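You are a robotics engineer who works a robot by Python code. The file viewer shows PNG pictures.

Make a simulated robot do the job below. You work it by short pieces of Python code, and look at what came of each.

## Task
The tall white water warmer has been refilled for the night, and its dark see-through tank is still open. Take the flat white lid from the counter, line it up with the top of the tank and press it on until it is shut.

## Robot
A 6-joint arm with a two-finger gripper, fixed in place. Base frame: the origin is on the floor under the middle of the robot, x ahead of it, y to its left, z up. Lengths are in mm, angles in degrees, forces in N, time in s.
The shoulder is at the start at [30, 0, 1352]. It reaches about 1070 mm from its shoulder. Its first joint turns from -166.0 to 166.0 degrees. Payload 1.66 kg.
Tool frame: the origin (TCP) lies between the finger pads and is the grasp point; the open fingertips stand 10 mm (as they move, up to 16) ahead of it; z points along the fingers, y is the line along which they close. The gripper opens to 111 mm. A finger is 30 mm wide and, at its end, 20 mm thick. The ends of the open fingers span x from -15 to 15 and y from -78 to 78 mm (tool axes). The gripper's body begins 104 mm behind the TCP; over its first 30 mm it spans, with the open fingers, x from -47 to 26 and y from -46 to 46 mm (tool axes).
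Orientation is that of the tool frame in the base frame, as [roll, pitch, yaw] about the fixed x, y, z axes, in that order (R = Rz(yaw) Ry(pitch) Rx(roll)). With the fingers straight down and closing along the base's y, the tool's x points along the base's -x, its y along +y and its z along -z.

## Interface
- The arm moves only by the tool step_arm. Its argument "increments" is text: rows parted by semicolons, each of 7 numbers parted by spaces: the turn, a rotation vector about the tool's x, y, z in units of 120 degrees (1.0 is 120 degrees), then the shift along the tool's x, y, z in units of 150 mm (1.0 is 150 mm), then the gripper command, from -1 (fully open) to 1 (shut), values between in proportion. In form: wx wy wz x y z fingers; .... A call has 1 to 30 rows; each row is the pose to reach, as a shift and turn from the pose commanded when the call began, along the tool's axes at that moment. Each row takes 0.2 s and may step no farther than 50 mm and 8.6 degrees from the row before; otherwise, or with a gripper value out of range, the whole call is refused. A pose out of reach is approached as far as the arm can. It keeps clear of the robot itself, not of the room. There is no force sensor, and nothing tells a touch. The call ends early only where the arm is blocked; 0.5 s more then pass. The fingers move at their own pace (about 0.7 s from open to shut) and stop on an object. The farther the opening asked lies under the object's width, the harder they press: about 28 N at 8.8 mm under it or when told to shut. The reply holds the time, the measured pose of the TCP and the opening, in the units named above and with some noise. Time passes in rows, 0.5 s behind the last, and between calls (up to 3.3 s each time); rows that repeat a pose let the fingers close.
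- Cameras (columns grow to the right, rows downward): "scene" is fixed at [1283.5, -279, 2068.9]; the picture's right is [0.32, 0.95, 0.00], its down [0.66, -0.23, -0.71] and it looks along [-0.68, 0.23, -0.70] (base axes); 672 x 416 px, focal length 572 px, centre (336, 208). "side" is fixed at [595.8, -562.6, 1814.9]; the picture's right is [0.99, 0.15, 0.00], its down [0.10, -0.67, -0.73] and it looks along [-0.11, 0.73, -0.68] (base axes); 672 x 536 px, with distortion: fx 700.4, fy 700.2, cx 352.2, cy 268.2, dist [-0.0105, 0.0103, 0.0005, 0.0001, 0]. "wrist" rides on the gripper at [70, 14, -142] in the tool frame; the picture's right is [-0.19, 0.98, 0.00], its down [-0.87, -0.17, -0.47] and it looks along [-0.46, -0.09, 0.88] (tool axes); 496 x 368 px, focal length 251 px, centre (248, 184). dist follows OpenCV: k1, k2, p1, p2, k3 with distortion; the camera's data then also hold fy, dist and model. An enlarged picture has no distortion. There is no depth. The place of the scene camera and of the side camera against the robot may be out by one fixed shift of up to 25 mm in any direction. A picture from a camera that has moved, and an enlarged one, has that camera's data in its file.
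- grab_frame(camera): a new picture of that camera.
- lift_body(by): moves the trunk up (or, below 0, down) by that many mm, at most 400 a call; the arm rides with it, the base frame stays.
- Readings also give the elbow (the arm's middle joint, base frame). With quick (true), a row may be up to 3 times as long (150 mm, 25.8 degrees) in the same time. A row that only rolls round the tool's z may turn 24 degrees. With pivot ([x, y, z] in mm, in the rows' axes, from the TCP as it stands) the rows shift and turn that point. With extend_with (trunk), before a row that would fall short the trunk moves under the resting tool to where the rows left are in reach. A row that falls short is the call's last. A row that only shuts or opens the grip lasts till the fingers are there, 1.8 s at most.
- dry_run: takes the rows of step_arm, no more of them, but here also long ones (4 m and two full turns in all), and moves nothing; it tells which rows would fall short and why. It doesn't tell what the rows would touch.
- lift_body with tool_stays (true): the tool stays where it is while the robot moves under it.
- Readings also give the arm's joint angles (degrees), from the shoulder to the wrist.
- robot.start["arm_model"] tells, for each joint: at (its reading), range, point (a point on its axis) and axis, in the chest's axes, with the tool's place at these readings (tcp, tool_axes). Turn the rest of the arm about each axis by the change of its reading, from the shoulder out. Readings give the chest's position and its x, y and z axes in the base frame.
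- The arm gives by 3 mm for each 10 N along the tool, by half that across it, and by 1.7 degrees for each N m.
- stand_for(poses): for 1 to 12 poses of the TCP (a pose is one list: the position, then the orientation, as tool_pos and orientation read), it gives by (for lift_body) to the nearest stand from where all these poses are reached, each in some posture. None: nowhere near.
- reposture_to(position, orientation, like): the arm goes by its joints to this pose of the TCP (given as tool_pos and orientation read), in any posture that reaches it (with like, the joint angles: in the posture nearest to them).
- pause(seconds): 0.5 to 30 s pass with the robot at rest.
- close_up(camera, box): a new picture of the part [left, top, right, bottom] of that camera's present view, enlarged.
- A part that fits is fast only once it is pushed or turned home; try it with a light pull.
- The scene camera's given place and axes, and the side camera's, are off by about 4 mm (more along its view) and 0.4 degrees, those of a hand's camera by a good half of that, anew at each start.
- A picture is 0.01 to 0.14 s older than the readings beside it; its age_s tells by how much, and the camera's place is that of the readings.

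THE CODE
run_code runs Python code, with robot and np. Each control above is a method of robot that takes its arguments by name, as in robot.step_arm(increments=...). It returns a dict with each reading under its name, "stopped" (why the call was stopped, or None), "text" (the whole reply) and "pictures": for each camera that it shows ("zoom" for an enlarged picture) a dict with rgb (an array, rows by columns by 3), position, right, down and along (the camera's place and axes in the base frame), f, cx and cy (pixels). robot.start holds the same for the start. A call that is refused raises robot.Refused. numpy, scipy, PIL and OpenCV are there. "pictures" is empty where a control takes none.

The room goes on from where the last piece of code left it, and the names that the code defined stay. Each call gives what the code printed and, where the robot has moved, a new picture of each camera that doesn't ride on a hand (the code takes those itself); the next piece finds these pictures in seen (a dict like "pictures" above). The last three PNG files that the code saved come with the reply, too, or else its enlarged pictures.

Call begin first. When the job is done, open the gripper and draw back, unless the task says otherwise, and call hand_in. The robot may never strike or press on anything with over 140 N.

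Request:
begin()

```text
The code runs in /workdir/runs/start0.
time: 0.0
tool_pos: [389.5, -219.3, 1493.6]
orientation: [180.0, 0.0, -180.0]
width: 110.8
joint angles: [31.4, -3.7, 0.0, 87.1, 0.0, 90.0, -31.4]
elbow: [9.0, 11.2, 1725.5]
trunk travel left (down, up): [-350.0, 240.0]
chest position: [0.7, -0.1, 1352.8]
chest axes: [[1.0, 0.0, 0.0], [0.0, 1.0, 0.0], [0.0, 0.0, 1.0]]
at 0 s; pictures: scene, side
```

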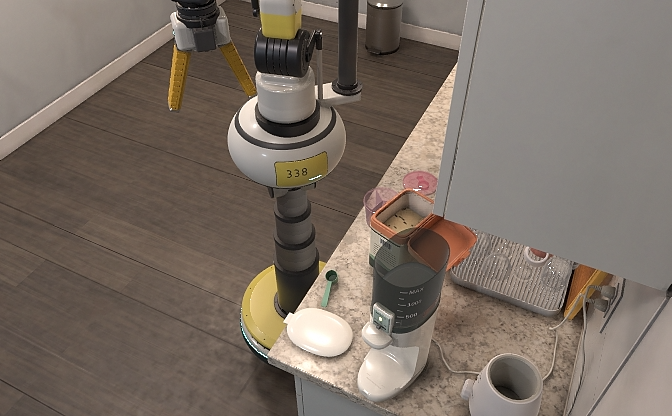

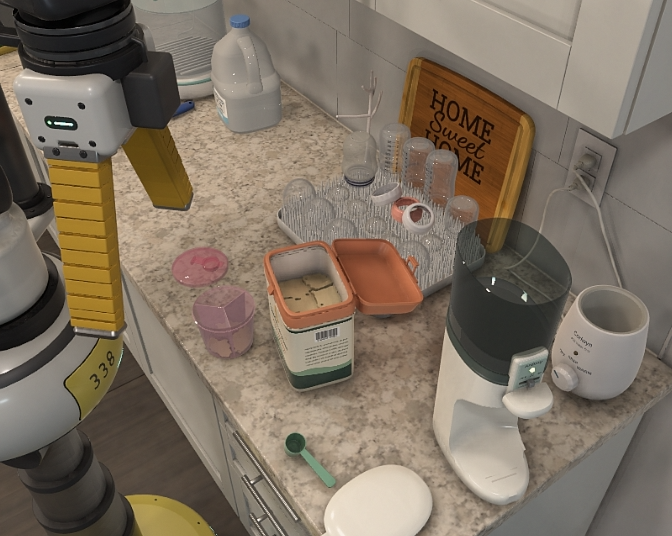

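```python
print(robot.start.keys())
print(robot.start['arm_model'])
for k,v in robot.start['pictures'].items():
    print(k,{a:b for a,b in v.items() if a!='rgb'})
from PIL import Image
def save(p,n):
    Image.fromarray(p['rgb']).save(n)
r=robot.close_up(camera='scene',box=[270,210,490,416]); z1=r['pictures']['zoom']; save(z1,'a.png')
print({a:b for a,b in z1.items() if a!='rgb'}, z1['rgb'].shape)
r=robot.close_up(camera='side',box=[410,190,610,400]); z2=r['pictures']['zoom']; save(z2,'b.png')
print({a:b for a,b in z2.items() if a!='rgb'}, z2['rgb'].shape)
r=robot.grab_frame(camera='wrist'); w=r['pictures']['wrist']; save(w,'c.png')
print({a:b for a,b in w.items() if a!='rgb'})
```

```text
dict_keys(['stopped', 'text', 'time', 'tool_pos', 'orientation', 'width', 'joint angles', 'elbow', 'trunk travel left (down, up)', 'chest position', 'chest axes', 'pictures', 'arm_model'])
{'at': [31.37, -3.66, 0.0, 87.11, 0.0, 90.0, -31.37], 'range': [[-164.0, 164.0], [-52.0, 84.0], [0.0, 0.0], [28.0, 167.0], [-164.0, 164.0], [-115.0, 115.0], [-172.0, 172.0]], 'point': [[30.0, 0.0, -167.5], [30.0, 0.0, 0.0], [23.9, 3.7, 112.1], [9.6, 12.4, 373.6], [304.3, -167.2, 391.1], [389.7, -219.3, 391.1], [389.7, -219.3, 326.1]], 'axis': [[0.0, 0.0, -1.0], [0.0, 0.0, 0.0], [0.0, 0.0, 0.0], [0.0, 0.0, 0.0], [0.8539, -0.5205, 0.0], [0.5205, 0.8539, -0.0001], [0.0, -0.0001, -1.0]], 'slides': [False, False, False, False, False, False, False], 'tcp': [389.7, -219.3, 141.2], 'tool_axes': [[-1.0, -0.0001, 0.0], [-0.0001, 1.0, -0.0001], [0.0, -0.0001, -1.0]]}
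scene {'position': array([1283.5, -279. , 2068.9]), 'right': array([0.3221, 0.9467, 0.    ]), 'down': array([ 0.6619, -0.2252, -0.7149]), 'along': array([-0.6768,  0.2303, -0.6992]), 'f': 571.5, 'cx': 336.0, 'cy': 208.0, 'age_s': 0.066}
wrist {'position': array([ 318.4, -205.2, 1636. ]), 'right': array([0.1905, 0.9817, 0.    ]), 'down': array([ 0.8656, -0.168 ,  0.4717]), 'along': array([ 0.4631, -0.0898, -0.8817]), 'f': 250.8, 'cx': 248.0, 'cy': 184.0, 'age_s': 0.016}
side {'position': array([ 595.8, -562.6, 1814.9]), 'right': array([0.9883, 0.1528, 0.    ]), 'down': array([ 0.1038, -0.6711, -0.7341]), 'along': array([-0.1122,  0.7255, -0.6791]), 'f': 700.4, 'cx': 352.2, 'cy': 268.2, 'fy': 700.2, 'dist': array([-0.0105,  0.0103,  0.0005,  0.0001,  0.    ]), 'model': 'radial', 'age_s': 0.062}
{'position': array([1283.5, -279. , 2068.9]), 'right': array([0.3221, 0.9467, 0.    ]), 'down': array([ 0.6619, -0.2252, -0.7149]), 'along': array([-0.6768,  0.2303, -0.6992]), 'f': 1154.0, 'cx': 247.1, 'cy': -4.0, 'age_s': 0.066} (416, 672, 3)
{'position': array([ 595.8, -562.6, 1814.9]), 'right': array([0.9883, 0.1528, 0.    ]), 'down': array([ 0.1038, -0.6711, -0.7341]), 'along': array([-0.1122,  0.7255, -0.6791]), 'f': 1790.0, 'cx': -67.7, 'cy': 200.3, 'age_s': 0.062} (538, 672, 3)
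{'position': array([ 318.4, -205.2, 1636. ]), 'right': array([0.1905, 0.9817, 0.    ]), 'down': array([ 0.8656, -0.168 ,  0.4717]), 'along': array([ 0.4631, -0.0898, -0.8817]), 'f': 250.8, 'cx': 248.0, 'cy': 184.0, 'age_s': 0.016}
at 0 s; pictures: a.png, b.png, c.png
```

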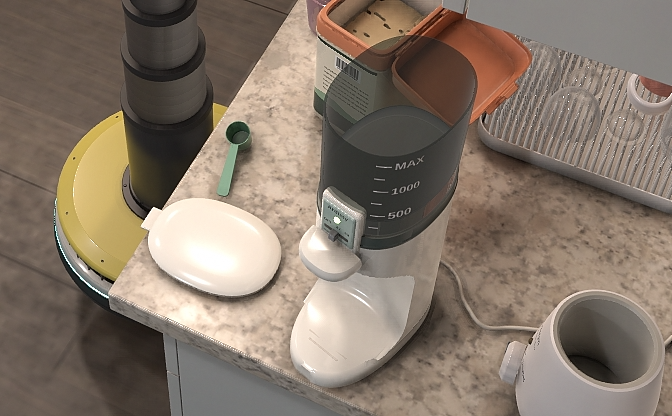

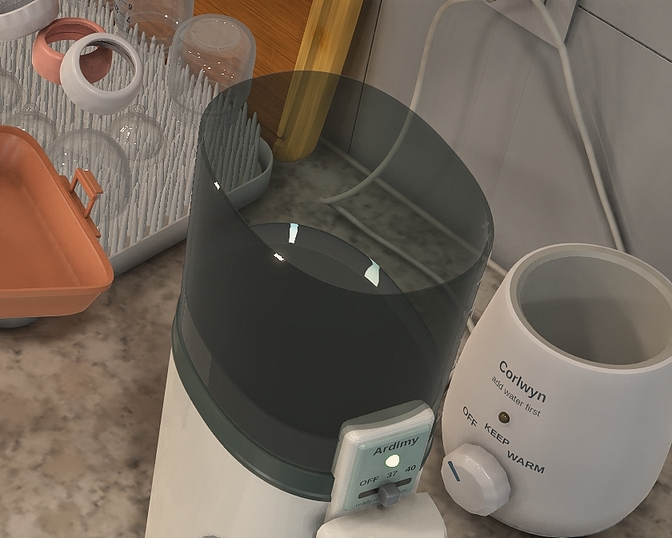

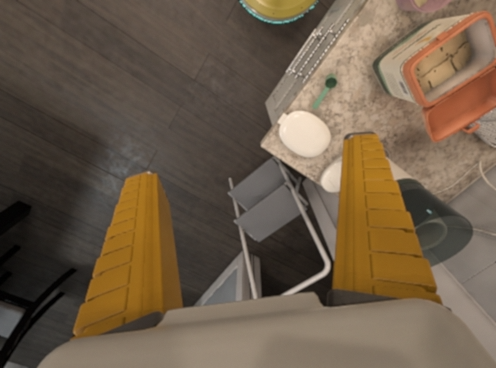

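```python
import cv2
from scipy.spatial.transform import Rotation as Rot
def ray(p,u,v):
    if 'dist' in p and p.get('dist') is not None:
        K=np.array([[p['f'],0,p['cx']],[0,p.get('fy',p['f']),p['cy']],[0,0,1]])
        x,y=cv2.undistortPoints(np.array([[[u,v]]],float),K,np.array(p['dist']))[0,0]
    else:
        x=(u-p['cx'])/p['f']; y=(v-p['cy'])/p.get('fy',p['f'])
    d=np.array(p['along'])+x*np.array(p['right'])+y*np.array(p['down'])
    return np.array(p['position'],float),d/np.linalg.norm(d)
def onz(p,u,v,z):
    o,d=ray(p,u,v); return o+d*(z-o[2])/d[2]
def proj(p,X):
    X=np.atleast_2d(X)-np.array(p['position'])
    x=X@np.array(p['right']);y=X@np.array(p['down']);z=X@np.array(p['along'])
    x=x/z;y=y/z
    if 'dist' in p and p.get('dist') is not None:
        k1,k2,p1,p2,k3=p['dist']; r2=x*x+y*y; s=1+k1*r2+k2*r2**2+k3*r2**3
        x,y=x*s+2*p1*x*y+p2*(r2+2*x*x), y*s+p1*(r2+2*y*y)+2*p2*x*y
    return np.stack([p['cx']+p['f']*x,p['cy']+p.get('fy',p['f'])*y],1)
def tri(obs):
    A=np.zeros((3,3));b=np.zeros(3);R=[]
    for p,u,v in obs:
        o,d=ray(p,u,v);M=np.eye(3)-np.outer(d,d);A+=M;b+=M@o;R.append((M,o))
    X=np.linalg.solve(A,b)
    return X,[np.linalg.norm(M@(X-o)) for M,o in R]
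r=robot.close_up(camera='scene',box=[270,295,370,365]); z3=r['pictures']['zoom']; save(z3,'a.png')
r=robot.close_up(camera='side',box=[270,420,450,536]); z4=r['pictures']['zoom']; save(z4,'b.png')
r=robot.close_up(camera='scene',box=[350,220,480,310]); z5=r['pictures']['zoom']; save(z5,'c.png')
```

```text
at 0 s; pictures: a.png, b.png, c.png
```

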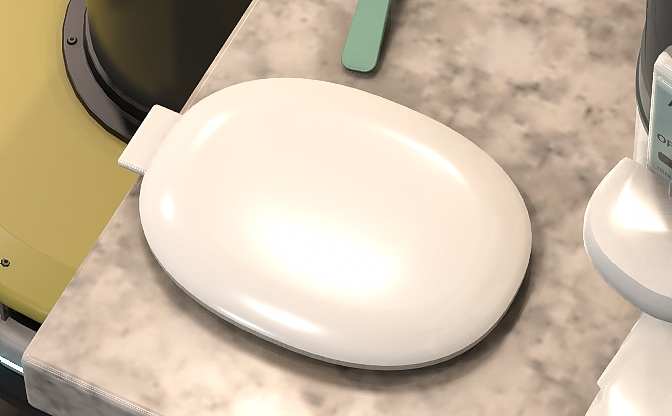

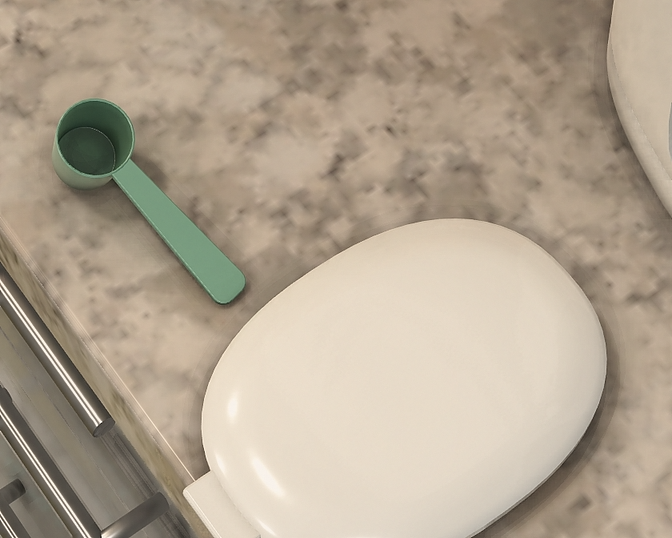

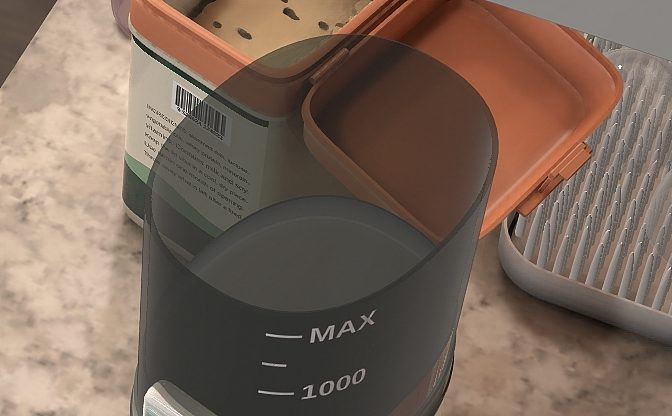

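```python
print('scoop tip',tri([(z3,358,69),(z4,233,300)]))
print('tab corner',tri([(z3,157,105),(z4,184,490)]))
print('LED',tri([(z1,337,220),(z2,392,461)]))
print('LED',tri([(z1,337,220),(z2,392,461)]))
print('scoop w',tri([(z1,238,132),(z4,94,137)]),tri([(z1,238,132),(w,331,82)]),tri([(w,331,82),(z4,94,137)]))
tank_sc=[(353,34),(420,50),(474,88),(497,140),(488,190),(456,237),(410,277),(355,303),(305,312),(240,302),(183,269),(154,230),(152,180),(180,125),(235,72),(295,42)]
tank_si=[(300,71),(250,80),(212,100),(199,130),(210,170),(245,220),(300,263),(350,286),(400,294),(450,285),(484,260),(494,225),(480,185),(445,140),(395,100),(350,79)]
for z in range(1150,1300,15):
    A=np.array([onz(z5,u,v,z) for u,v in tank_sc])[:,:2];B=np.array([onz(z2,u,v,z) for u,v in tank_si])[:,:2]
    print(z,np.round(np.hstack(cv2.fitEllipse(A.astype('f4'))),1),np.round(np.hstack(cv2.fitEllipse(B.astype('f4'))),1))
```

```text
scoop tip (array([484.28506713, -43.24408003, 906.50533979]), [np.float64(7.074215249040994), np.float64(7.074215249041076)])
tab corner (array([ 482.07074015, -127.76488466,  918.61277117]), [np.float64(5.822137581125283), np.float64(5.822137581125447)])
LED (array([ 723.3418024 ,   -3.24653996, 1164.05396898]), [np.float64(6.109466634240136), np.float64(6.1094666342399755)])
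LED (array([ 723.3418024 ,   -3.24653996, 1164.05396898]), [np.float64(6.109466634240136), np.float64(6.1094666342399755)])
scoop w (array([422.60061471,  -1.65767126, 939.60466734]), [np.float64(6.69453263909695), np.float64(6.6945326390970745)]) (array([429.09744902,  -5.98067006, 953.82085755]), [np.float64(6.179411520049959), np.float64(6.179411520050033)]) (array([428.90739412, -11.78001301, 946.95500563]), [np.float64(1.7291720571215856), np.float64(1.7291720571215512)])
1150 [584.1 130.5 138.6 184.7  29.6] [708.3 203.6 141.  192.6  32.9]
1165 [595.5 123.8 136.3 181.7  29.6] [705.8 186.3 137.8 188.3  32.9]
1180 [606.9 117.1 134.  178.7  29.6] [703.3 169.  134.6 183.9  32.9]
1195 [618.3 110.4 131.8 175.6  29.6] [700.7 151.7 131.4 179.6  32.9]
1210 [629.8 103.7 129.5 172.6  29.6] [698.2 134.4 128.2 175.2  32.9]
1225 [641.2  97.  127.2 169.6  29.6] [695.6 117.2 125.1 170.9  32.9]
1240 [652.6  90.4 125.  166.6  29.6] [693.1  99.9 121.9 166.5  32.9]
1255 [664.   83.7 122.7 163.6  29.6] [690.6  82.6 118.7 162.2  32.9]
1270 [675.4  77.  120.5 160.6  29.6] [688.   65.3 115.5 157.9  32.9]
1285 [686.8  70.3 118.2 157.6  29.6] [685.5  48.  112.3 153.5  32.9]
at 0 s; pictures: none, as the robot has not moved
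```

```python
S=robot.start['pictures']
print('cab corner',tri([(S['scene'],434,214),(S['side'],612,137)]))
for z in (1350,1400,1450):
    print(z,onz(S['side'],612,137,z),onz(S['side'],375,7,z),onz(S['side'],672,112,z),onz(S['scene'],434,214,z),onz(S['scene'],672,292,z))
print(onz(S['scene'],268,358,915),onz(S['scene'],455,70,915),onz(S['scene'],400,415,915))
def Rof(o): return Rot.from_euler('xyz',o,degrees=True).as_matrix()
def Rdown(yaw,tilt=0):
    # tool straight down; yaw: direction of the camera side (tool x)
    a=np.radians(yaw); x=np.array([np.cos(a),np.sin(a),0]); z=np.array([0,0,-1.]); y=np.cross(z,x)
    R=np.stack([x,y,z],1)
    return R@Rot.from_euler('y',tilt,degrees=True).as_matrix()
cmd={'p':np.array([389.7,-219.3,1494.0]),'R':Rof([180,0,180]),'g':-1.0}
def rows_to(p,R,g=None,v=40,wv=8,hold=0,p0=None,R0=None):
    p0=cmd['p'] if p0 is None else p0; R0=cmd['R'] if R0 is None else R0
    g=cmd['g'] if g is None else g
    dp=R0.T@(np.array(p,float)-p0); rv=Rot.from_matrix(R0.T@R).as_rotvec(degrees=True)
    n=int(max(1,np.ceil(np.linalg.norm(dp)/v),np.ceil(np.linalg.norm(rv)/wv)))
    rows=[np.r_[rv*(i/n)/120,dp*(i/n)/150,g] for i in list(range(1,n+1))+[n]*hold]
    return rows
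def txt(rows): return '; '.join(' '.join('%.6f'%x for x in r) for r in rows)
def show(r):
    print('t',r['time'],'pos',r['tool_pos'],'ori',r['orientation'],'w',r['width'],'J',r['joint angles'],'elb',r['elbow'],'trunk',r['trunk travel left (down, up)'],'stopped',r['stopped'])
def go(p=None,R=None,g=None,v=40,wv=8,hold=0,quiet=False):
    p=cmd['p'] if p is None else np.array(p,float); R=cmd['R'] if R is None else R
    rows=rows_to(p,R,g,v,wv,hold)
    assert len(rows)<=30,len(rows)
    r=robot.step_arm(increments=txt(rows))
    cmd['p']=p.copy();cmd['R']=R.copy()
    if g is not None: cmd['g']=g
    err=np.array(r['tool_pos'])-p; ea=Rot.from_matrix(Rof(r['orientation'])@R.T).as_rotvec(degrees=True)
    if not quiet: show(r); print('  err',np.round(err,1),np.round(ea,2))
    if r['stopped']: print('STOPPED',r['text'])
    return r
def dry(p,R):
    rows=rows_to(p,R,None,2000,170)
    print(robot.dry_run(increments=txt(rows))['text'])
dry([500,-100,1400],Rdown(180))
dry([520,-70,930],Rdown(135))
dry([680,75,1270],Rdown(125))
print(robot.stand_for(poses=[[520,-70,925,180,0,135],[680,75,1270,180,0,125],[680,75,1330,180,0,125]])['text'])
```

```text
cab corner (array([ 752.88341972,   56.55001803, 1451.75203839]), [np.float64(5.682519260692986), np.float64(5.6825192606931685)])
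1350 [ 798.05856691  217.53881952 1350.        ] [ 459.36743341  564.50602336 1350.        ] [ 881.83223723  291.13905304 1350.        ] [ 658.27685177  118.00879604 1350.        ] [ 934.77333782  394.77203348 1350.        ]
1400 [ 776.30565586  133.63488109 1400.        ] [ 474.04075742  443.28575842 1400.        ] [ 851.06946704  199.3194087  1400.        ] [ 701.76156092   90.39655539 1400.        ] [ 959.02752215  347.91071525 1400.        ]
1450 [ 754.55274482   49.73094266 1450.        ] [ 488.71408142  322.06549349 1450.        ] [ 820.30669685  107.49976436 1450.        ] [ 745.24627008   62.78431475 1450.        ] [ 983.28170647  301.04939702 1450.        ]
[ 579.0653871  -202.81934295  915.        ] [-402.86602743  776.79687803  915.        ] [800.58761625  27.79693145 915.        ]
every row is in reach
would fall short: row 1 (row 1: joint 3 at its end (1 is at the shoulder); short by 50.0 mm and 4.0 degrees; the last pose is in reach with the trunk moved by -50.0 mm; with extend_with the robot looks for a place from which the rows are in reach)
every row is in reach
by: -100.0
at 0 s; pictures: scene, side
```

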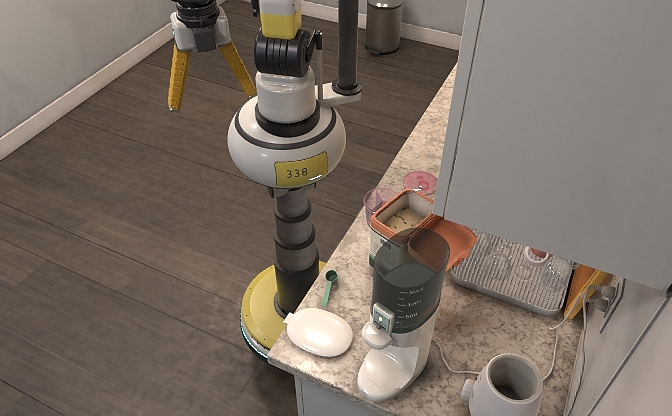

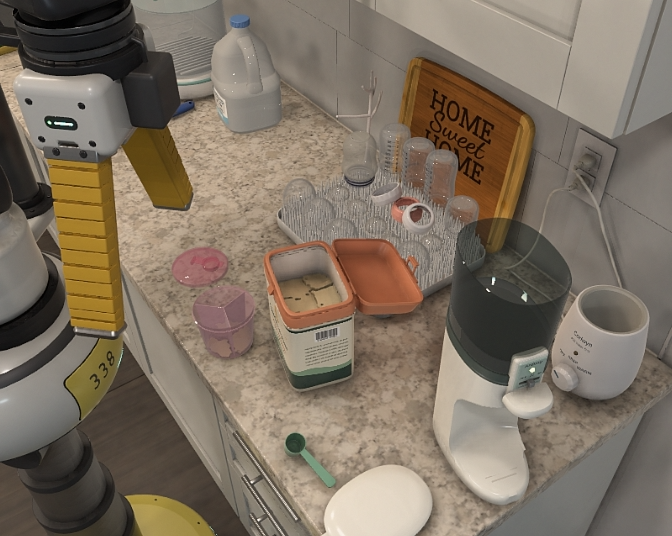

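```python
lid_sc=[(285,78),(230,86),(190,108),(160,145),(140,190),(146,240),(180,282),(240,325),(310,355),(380,366),(440,358),(490,325),(522,275),(531,230),(518,185),(480,148),(420,115),(350,88)]
for z in (915,925,935):
    A=np.array([onz(z3,u,v,z) for u,v in lid_sc])[:,:2]
    print(z,np.round(np.hstack(cv2.fitEllipse(A.astype('f4'))),1),cv2.minAreaRect(A.astype('f4')))
r=go([470,-130,1330],Rdown(180))
views=[]
def wv(name=None):
    r=robot.grab_frame(camera='wrist');p=r['pictures']['wrist'];views.append(p)
    if name: Image.fromarray(p['rgb']).resize((992,736),Image.BICUBIC).save(name)
    return p
wA=wv('a.png')
```

```text
915 [549.6 -69.9 123.2 163.4 135.1] ((549.755615234375, -70.53079986572266), (157.50347900390625, 118.27104187011719), 45.59046936035156)
925 [556.  -71.7 122.1 162.  135.1] ((556.114501953125, -72.33744049072266), (156.13853454589844, 117.24606323242188), 45.590538024902344)
935 [562.4 -73.5 121.  160.6 135.1] ((562.4732666015625, -74.14407348632812), (154.77357482910156, 116.2210693359375), 45.59050750732422)
t 1.7 pos [470.4, -130.1, 1328.7] ori [-179.9, 0.0, 180.0] w 110.8 J [16.3, 7.0, 0.0, 114.9, -0.2, 90.1, -16.2] elb [74.7, -15.5, 1723.2] trunk [-350.0, 240.0] stopped None
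  err [ 0.4 -0.1 -1.3] [-0.1  0.   0. ]
at 2 s; pictures: scene, side, a.png
```

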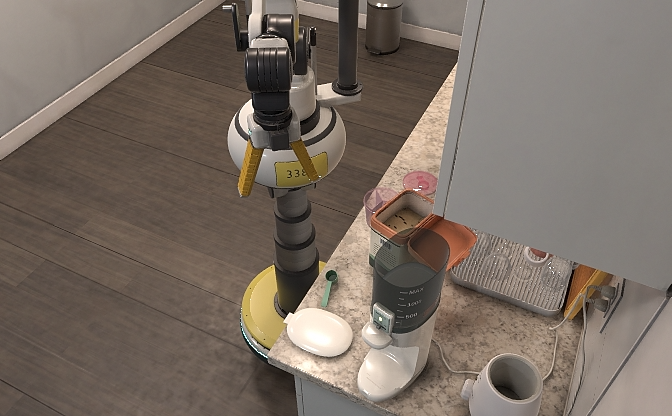

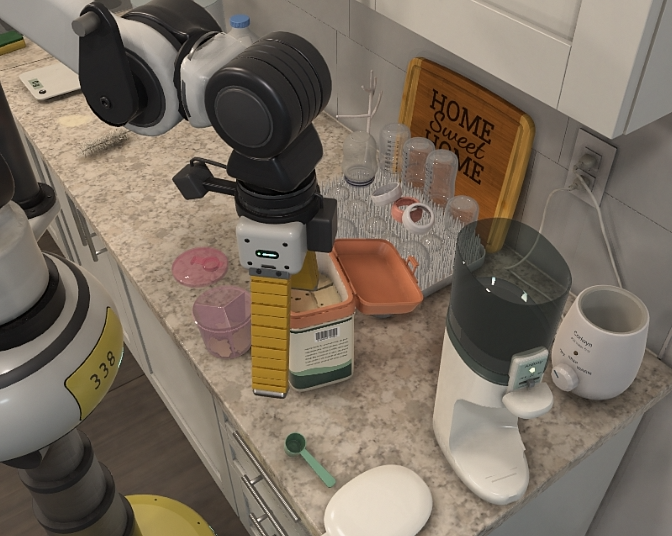

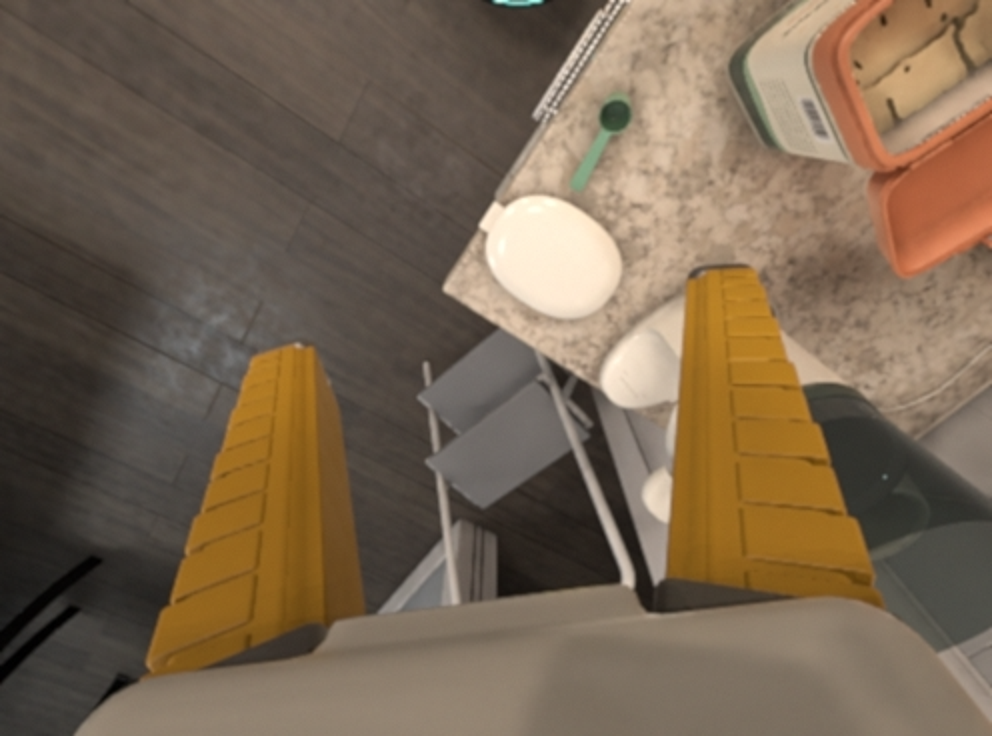

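```python
r=robot.lift_body(by=-100); show(r); cmd['p'][2]-=100
r=go([500,-120,1080],Rdown(180))
wB=wv('a.png')
r=robot.close_up(camera='wrist',box=[190,60,400,230]); wBz=r['pictures']['zoom']; save(wBz,'b.png')
```

```text
t 3.4 pos [468.9, -129.3, 1229.7] ori [-180.0, 0.0, 180.0] w 110.8 J [16.4, 7.1, 0.0, 115.2, 0.0, 90.0, -16.4] elb [74.6, -12.2, 1625.3] trunk [-250.0, 340.0] stopped None
t 4.8 pos [499.0, -120.7, 1079.1] ori [-180.0, 0.0, 180.0] w 110.8 J [14.2, 25.6, 0.0, 139.7, 0.0, 90.0, -14.2] elb [187.8, -39.3, 1594.4] trunk [-250.0, 340.0] stopped None
  err [-1.  -0.7 -0.9] [-0.  0.  0.]
at 5 s; pictures: scene, side, a.png, b.png
```

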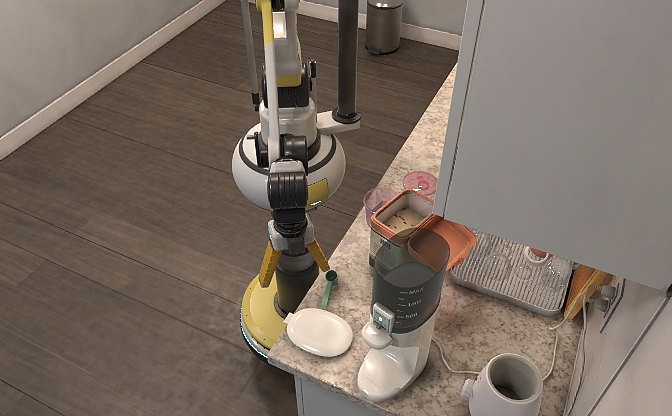

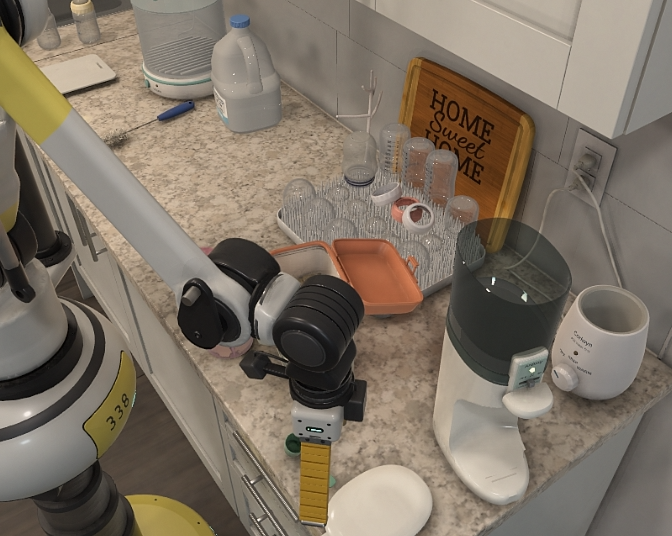

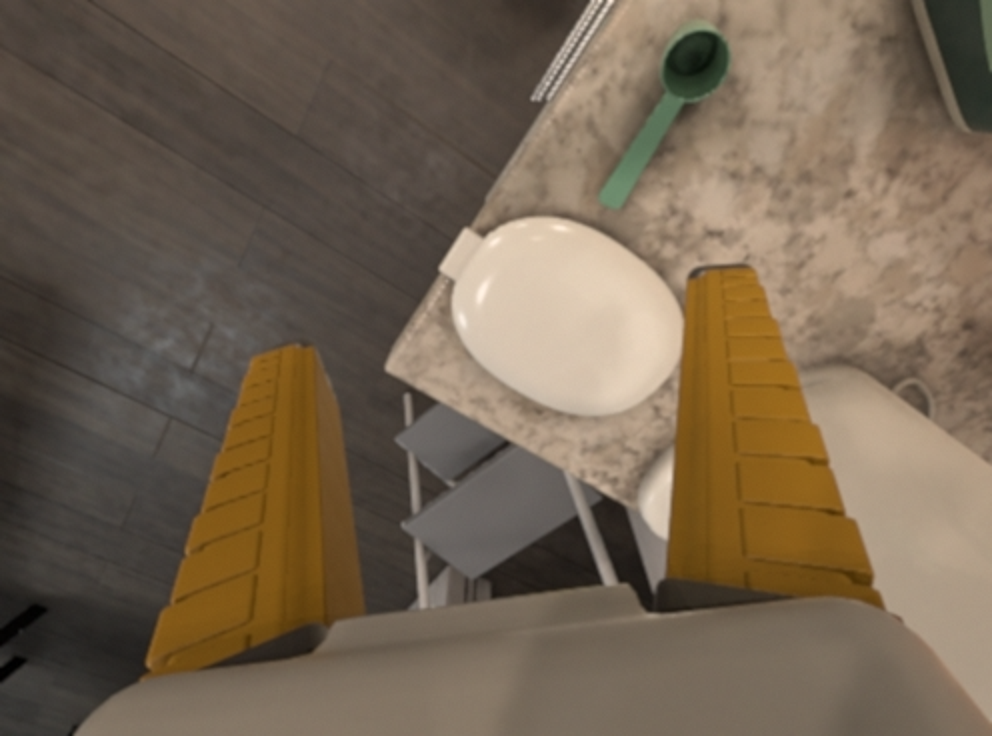

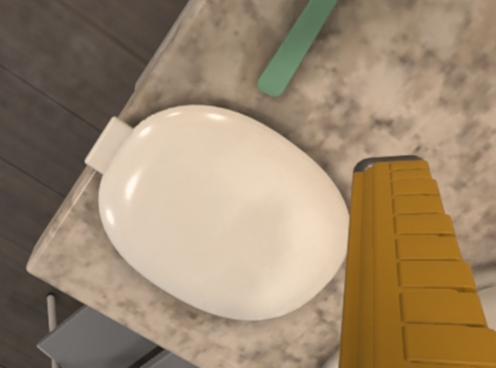

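```python
def h(p,U,V): return (p,(U-0.5)/2,(V-0.5)/2)
r=go([540,-130,1060],Rdown(225))
wC=wv('a.png')
r=robot.close_up(camera='wrist',box=[150,40,370,205]); wCz=r['pictures']['zoom']; save(wCz,'b.png')
```

```text
t 6.5 pos [539.7, -130.6, 1058.3] ori [180.0, 0.2, -135.1] w 110.8 J [14.4, 32.4, 0.0, 139.2, 0.0, 89.9, -59.3] elb [225.0, -49.1, 1570.3] trunk [-250.0, 340.0] stopped None
  err [-0.3 -0.6 -1.7] [ 0.14 -0.14 -0.1 ]
at 6 s; pictures: scene, side, a.png, b.png
```

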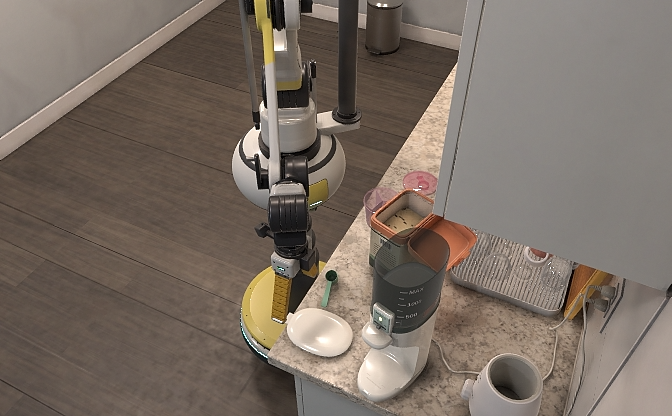

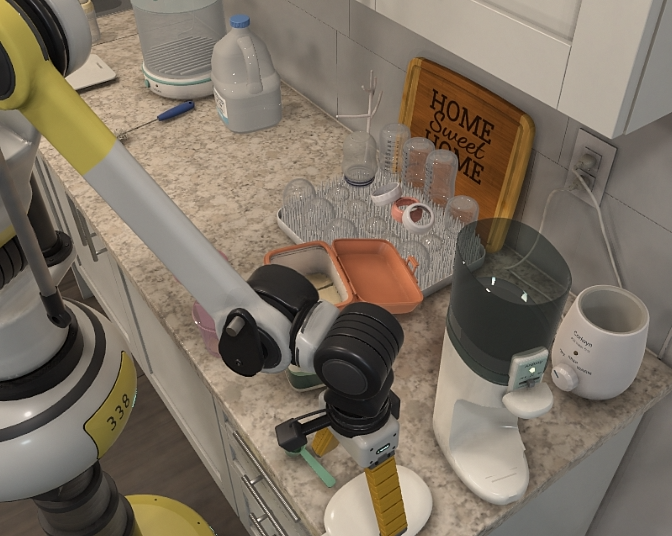

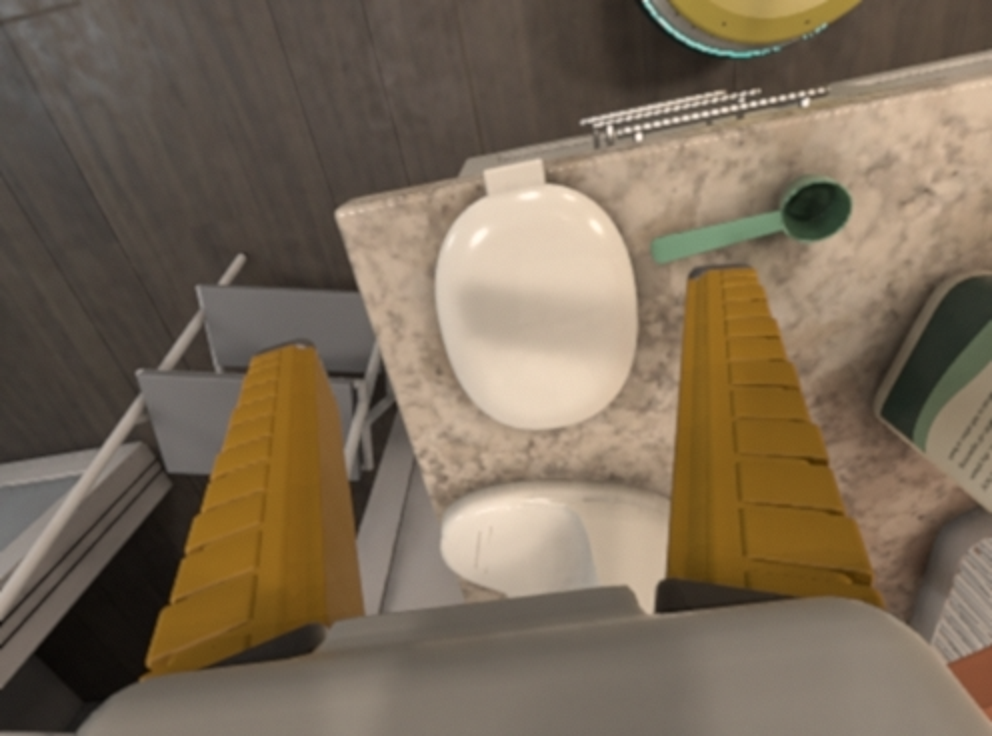

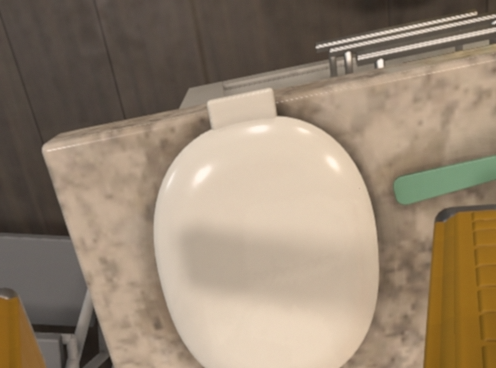

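```python
print('tabR',tri([(wBz,114,116),(wCz,272,88)]),tri([(wBz,114,116),(wCz,272,88),h(wA,494,201)]))
print('tabL',tri([(wBz,84,162),(wCz,207,101)]),tri([(wBz,84,162),(wCz,207,101),h(wA,479,227)]))
print('corner',tri([(wBz,26,269),(wCz,42,148)]),tri([(wBz,26,269),(wCz,42,148),h(wA,444,289)]))
print('scoop tip',tri([(wBz,268,95),(wCz,395,192),h(wA,577,190)]))
print(proj(z3,tri([(wBz,114,116),(wCz,272,88)])[0]))
lidB=[(192,104),(160,110),(135,127),(112,160),(99,195),(103,230),(130,268),(170,298),(215,316),(255,320),(295,309),(325,283),(343,255),(347,205),(325,172),(290,143),(250,118),(220,107)]
lidC=[h(wC,*q)[1:] for q in [(548,183),(580,192),(610,218),(630,260),(638,310),(633,360),(615,398),(580,423),(540,430),(500,421),(467,392),(445,345),(435,290),(441,245),(462,212),(490,194)]]
for z in (910,915,920,925,930,935):
    A=np.array([onz(wBz,u,v,z) for u,v in lidB])[:,:2];B=np.array([onz(wC,u,v,z) for u,v in lidC])[:,:2]
    print(z,np.round(np.hstack(cv2.minAreaRect(A.astype('f4'))),1),np.round(np.hstack(cv2.minAreaRect(B.astype('f4'))),1))
```

```text
tabR (array([ 490.0431767 , -135.76784585,  925.54368635]), [np.float64(1.1296139974629609), np.float64(1.1296139974629558)]) (array([ 489.7997405 , -135.90664828,  925.29799291]), [np.float64(1.433226533773504), np.float64(0.8286354327012868), np.float64(0.611396287038131)])
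tabL (array([ 511.15119987, -157.4669425 ,  927.25394745]), [np.float64(1.1391819039141367), np.float64(1.139181903914228)]) (array([ 511.45896716, -157.29248992,  927.36549895]), [np.float64(0.7812487895867998), np.float64(1.5009433505533465), np.float64(0.7313752263837374)])
corner (array([ 577.35513368, -213.73517648,  912.66876694]), [np.float64(0.7398106699756333), np.float64(0.7398106699755722)]) (array([ 576.67915146, -213.05549772,  914.23307709]), [np.float64(0.6051783716673842), np.float64(0.9801387183921049), np.float64(0.5732177835499083)])
scoop tip (array([496.72561336, -49.85198349, 911.56229288]), [np.float64(2.1539552246009706), np.float64(2.7265954505872827), np.float64(1.8421972611985844)])
[[133.56247542 127.65370194]]
910 [572.8 -83.8 161.3 124.3  41.9] [567.4 -79.6 163.  123.4  44.2]
915 [570.5 -84.1 158.7 122.4  41.9] [565.9 -81.2 160.2 121.2  44.2]
920 [568.2 -84.5 156.1 120.4  41.9] [564.4 -82.7 157.4 119.1  44.2]
925 [565.9 -84.8 153.5 118.4  41.9] [562.9 -84.3 154.6 117.   44.2]
930 [563.6 -85.2 150.9 116.4  41.9] [561.4 -85.8 151.8 114.9  44.2]
935 [561.3 -85.5 148.3 114.4  41.9] [559.9 -87.4 149.  112.8  44.2]
at 6 s; pictures: none, as the robot has not moved
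```

```python
def dirv(a): a=np.radians(a); return np.array([np.cos(a),np.sin(a),0])
Rv=Rdown(225,-45); print(np.round(Rv,2))
dry([440,-210,1000],Rv)
dry([440,-210,900],Rv)
def Rh(yaw,up=1,pitch=0):
    # tool z along yaw (pitched down by pitch), closing vertical; up=+1: tool y up
    z=dirv(yaw)*np.cos(np.radians(pitch))-np.array([0,0,1.])*np.sin(np.radians(pitch))
    u=dirv(yaw)*np.sin(np.radians(pitch))+np.array([0,0,1.])*np.cos(np.radians(pitch))
    y=u*up; x=np.cross(y,z); return np.stack([x,y,z],1)
def eul(R): return list(Rot.from_matrix(R).as_euler('xyz',degrees=True))
for up in (1,-1):
    print(up,np.round(Rh(43,up),2))
    dry([500,-147,925],Rh(43,up))
    print(robot.stand_for(poses=[[500,-147,925]+eul(Rh(43,up))])['text'])
    print(robot.stand_for(poses=[[632,150,1265]+eul(Rh(303,up))])['text'])
    print(robot.stand_for(poses=[[728,0,1265]+eul(Rh(123,up))])['text'])
```

```text
[[-0.5  -0.71  0.5 ]
 [-0.5   0.71  0.5 ]
 [-0.71  0.   -0.71]]
would fall short: row 1 (row 1: joint 3 at its end (1 is at the shoulder); short by 6.0 mm and 2.0 degrees; the last pose is in reach with the trunk moved by -50.0 mm; with extend_with the robot looks for a place from which the rows are in reach)
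would fall short: row 1 (row 1: joint 3 at its end (1 is at the shoulder); short by 73.0 mm and 16.0 degrees; the last pose is in reach with the trunk moved by -150.0 mm; with extend_with the robot looks for a place from which the rows are in reach)
1 [[-0.68  0.    0.73]
 [ 0.73  0.    0.68]
 [ 0.    1.    0.  ]]
would fall short: row 1 (row 1: joint 3 at its end (1 is at the shoulder); short by 49.0 mm and 41.0 degrees; no clear posture reaches the last pose from here; with extend_with the robot looks for a place from which the rows are in reach)
by: None
by: 0.0
by: None
-1 [[ 0.68 -0.    0.73]
 [-0.73 -0.    0.68]
 [ 0.   -1.    0.  ]]
would fall short: row 1 (row 1: joint 3 at its end (1 is at the shoulder); short by 94.0 mm and 77.0 degrees; no clear posture reaches the last pose from here; with extend_with the robot looks for a place from which the rows are in reach)
by: None
by: 0.0
by: None
at 6 s; pictures: scene, side
```

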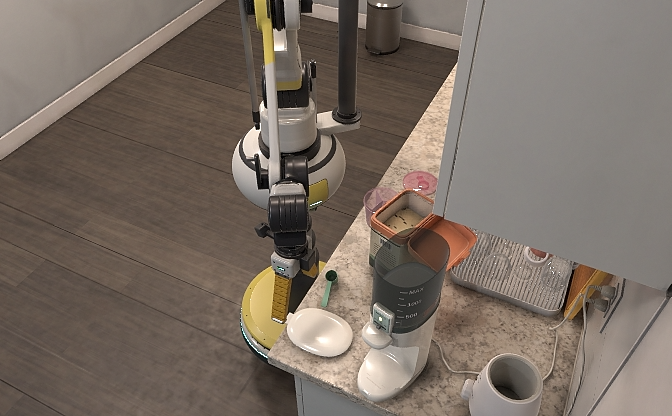

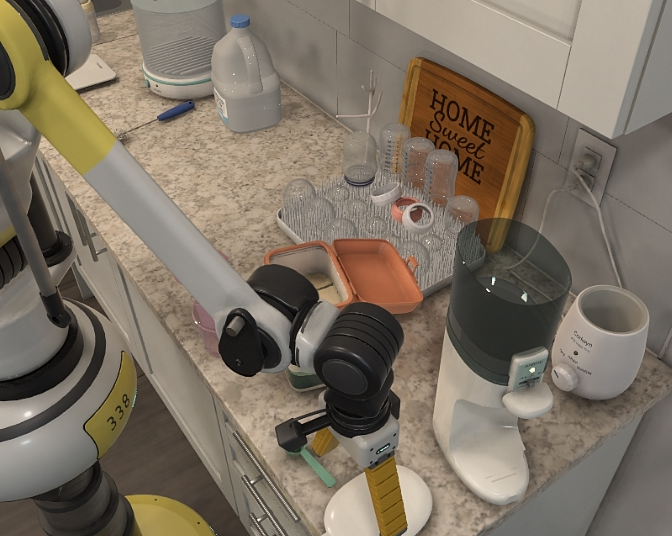

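```python
r=go([440,-230,1200],Rdown(225))
r=robot.lift_body(by=-200); show(r); cmd['p'][2]-=200
Rv=Rdown(235,-45)
dry([450,-240,900],Rv)
```

```text
t 8.0 pos [439.3, -229.3, 1199.3] ori [180.0, 0.4, -135.0] w 110.8 J [29.4, 10.9, 0.0, 120.1, 0.3, 89.9, -74.4] elb [91.9, -34.4, 1622.2] trunk [-250.0, 340.0] stopped None
  err [-0.7  0.7 -0.7] [ 0.28 -0.28  0.  ]
t 11.0 pos [439.8, -229.7, 998.6] ori [-179.9, 0.0, -135.0] w 110.8 J [29.3, 10.9, 0.0, 119.8, 0.0, 90.0, -74.2] elb [91.3, -32.5, 1423.6] trunk [-50.0, 540.0] stopped None
every row is in reach
at 11 s; pictures: scene, side
```

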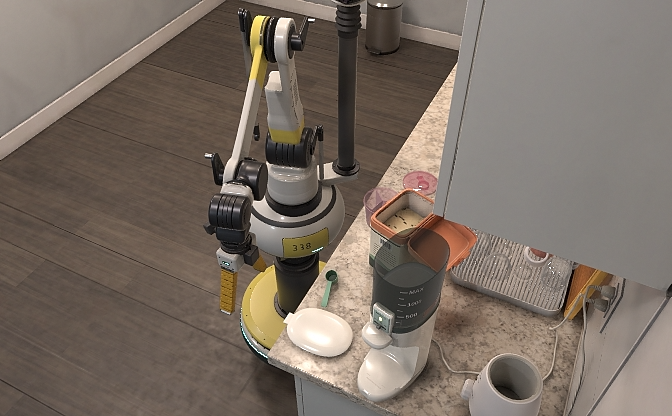

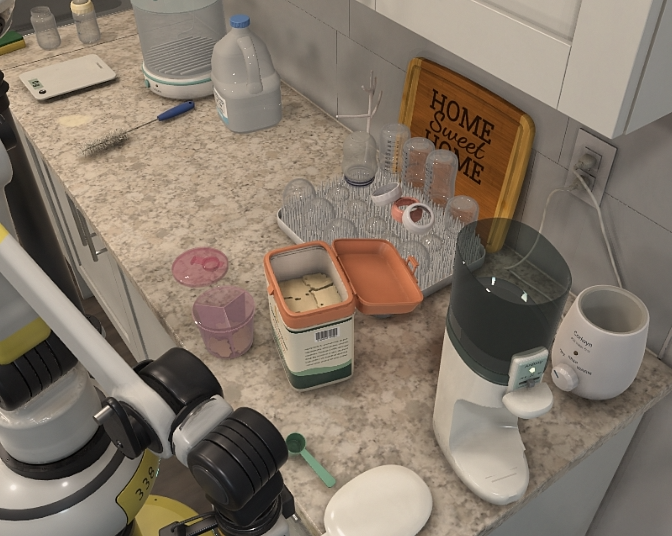

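```python
r=go([455,-225,885],Rv)
wD=wv('a.png')
c=proj(wD,[[520,-128,922]])[0];print(c,wD['position'])
r=robot.close_up(camera='wrist',box=[int(c[0]-70),int(c[1]-52),int(c[0]+70),int(c[1]+52)]); wDz=r['pictures']['zoom']; 
Image.fromarray(wDz['rgb']).resize((992,736),Image.BICUBIC).save('b.png')
```

```text
t 12.6 pos [454.3, -223.2, 883.7] ori [-179.5, 45.2, -125.0] w 110.8 J [48.8, 35.3, 0.0, 149.9, 44.4, 99.4, -99.8] elb [175.3, -161.6, 1361.2] trunk [-50.0, 540.0] stopped None
  err [-0.7  1.8 -1.3] [-0.04 -0.4  -0.35]
[268.59294176 244.56235119] [ 355.9 -338.8  935.7]
at 13 s; pictures: scene, side, a.png, b.png
```

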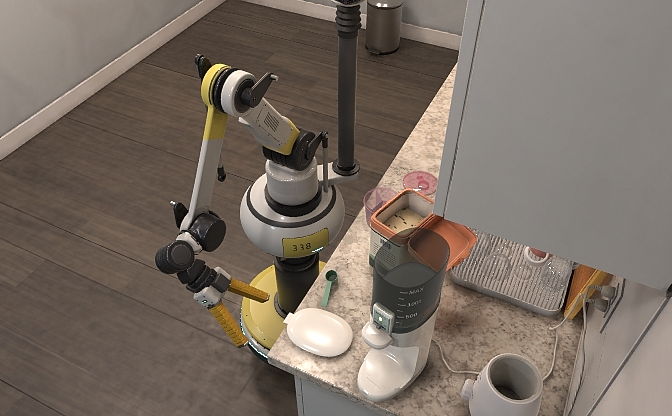

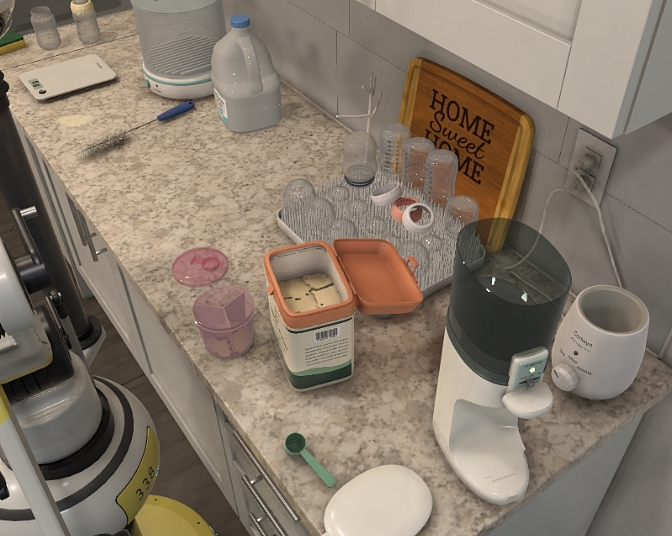

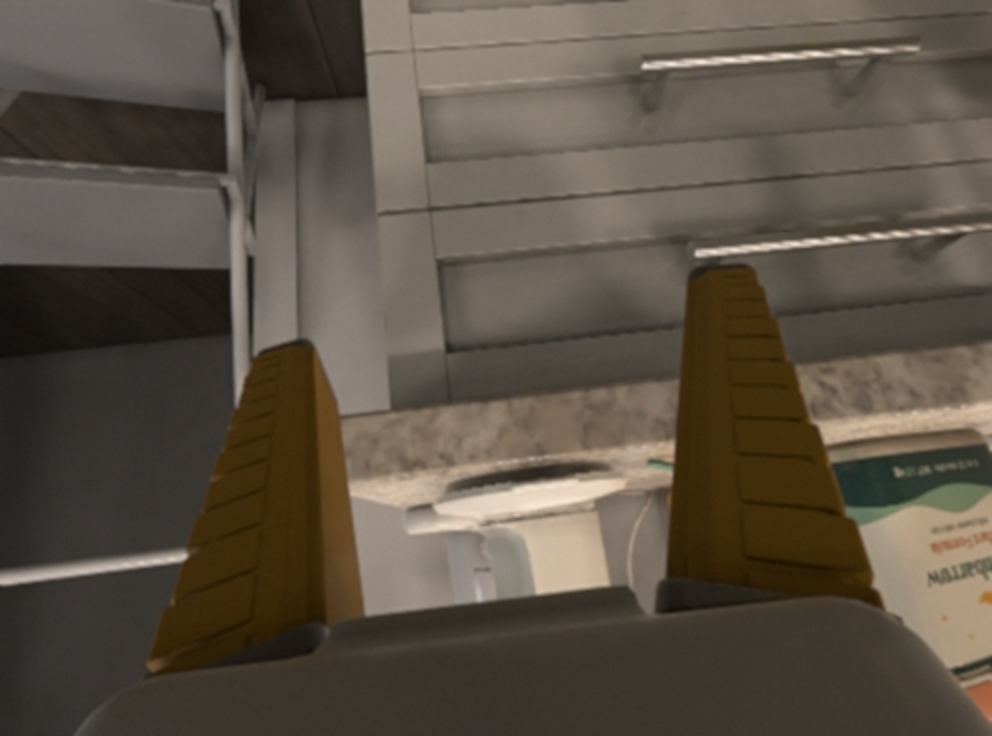

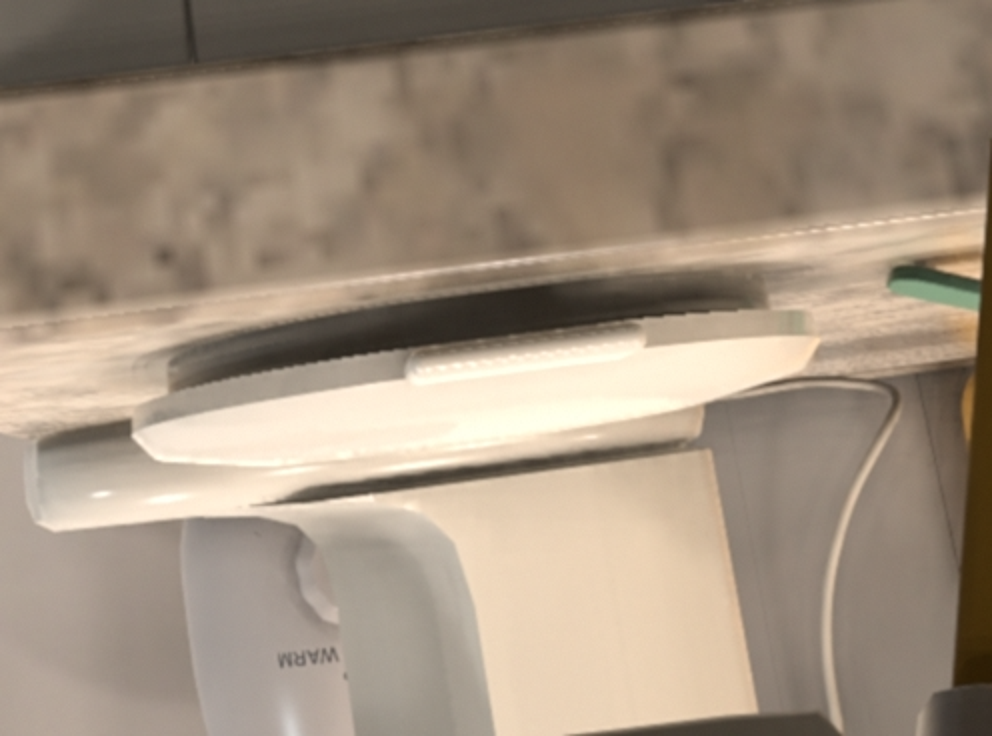

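```python
r=go([440,-230,1050],Rdown(225))
r=robot.lift_body(by=300); show(r); cmd['p'][2]+=300
r=go([590,-10,1350],Rdown(225))
T0=np.array([680,75,1260.])
def zoom_at(X,half,name=None,cam='wrist',base=None):
    p=robot.grab_frame(camera=cam)['pictures'][cam] if base is None else base
    H,W=p['rgb'].shape[:2]
    c=proj(p,X)[0]; hh=half*H/W
    x0=int(np.clip(c[0]-half,0,W-2*half)); y0=int(np.clip(c[1]-hh,0,H-2*hh))
    z=robot.close_up(camera=cam,box=[x0,y0,int(x0+2*half),int(y0+2*hh)])['pictures']['zoom']
    if name:
        im=Image.fromarray(z['rgb'])
        if cam=='wrist': im=im.resize((im.width*2,im.height*2),Image.BICUBIC)
        im.save(name)
    return z
wE=wv('a.png'); wEz=zoom_at(T0,90,'b.png',base=wE)
```

```text
t 14.2 pos [440.7, -230.6, 1049.3] ori [-180.0, -0.2, -134.8] w 110.8 J [29.2, 7.4, 0.0, 111.3, -0.1, 89.9, -74.3] elb [72.1, -22.8, 1425.1] trunk [-50.0, 540.0] stopped None
  err [ 0.7 -0.6 -0.7] [-0.14  0.14  0.2 ]
t 18.4 pos [441.7, -230.4, 1348.2] ori [-180.0, -0.1, -134.8] w 110.8 J [29.2, 7.4, 0.0, 111.3, 0.0, 89.9, -74.3] elb [74.7, -23.7, 1724.5] trunk [-350.0, 240.0] stopped None
t 20.3 pos [588.8, -10.0, 1349.9] ori [-179.8, -0.3, -134.9] w 110.8 J [0.8, 20.4, 0.0, 107.5, -0.3, 90.1, -45.9] elb [161.6, -0.5, 1704.0] trunk [-350.0, 240.0] stopped None
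  err [-1.2  0.  -0.1] [-0.35  0.07  0.1 ]
at 20 s; pictures: scene, side, a.png, b.png
```

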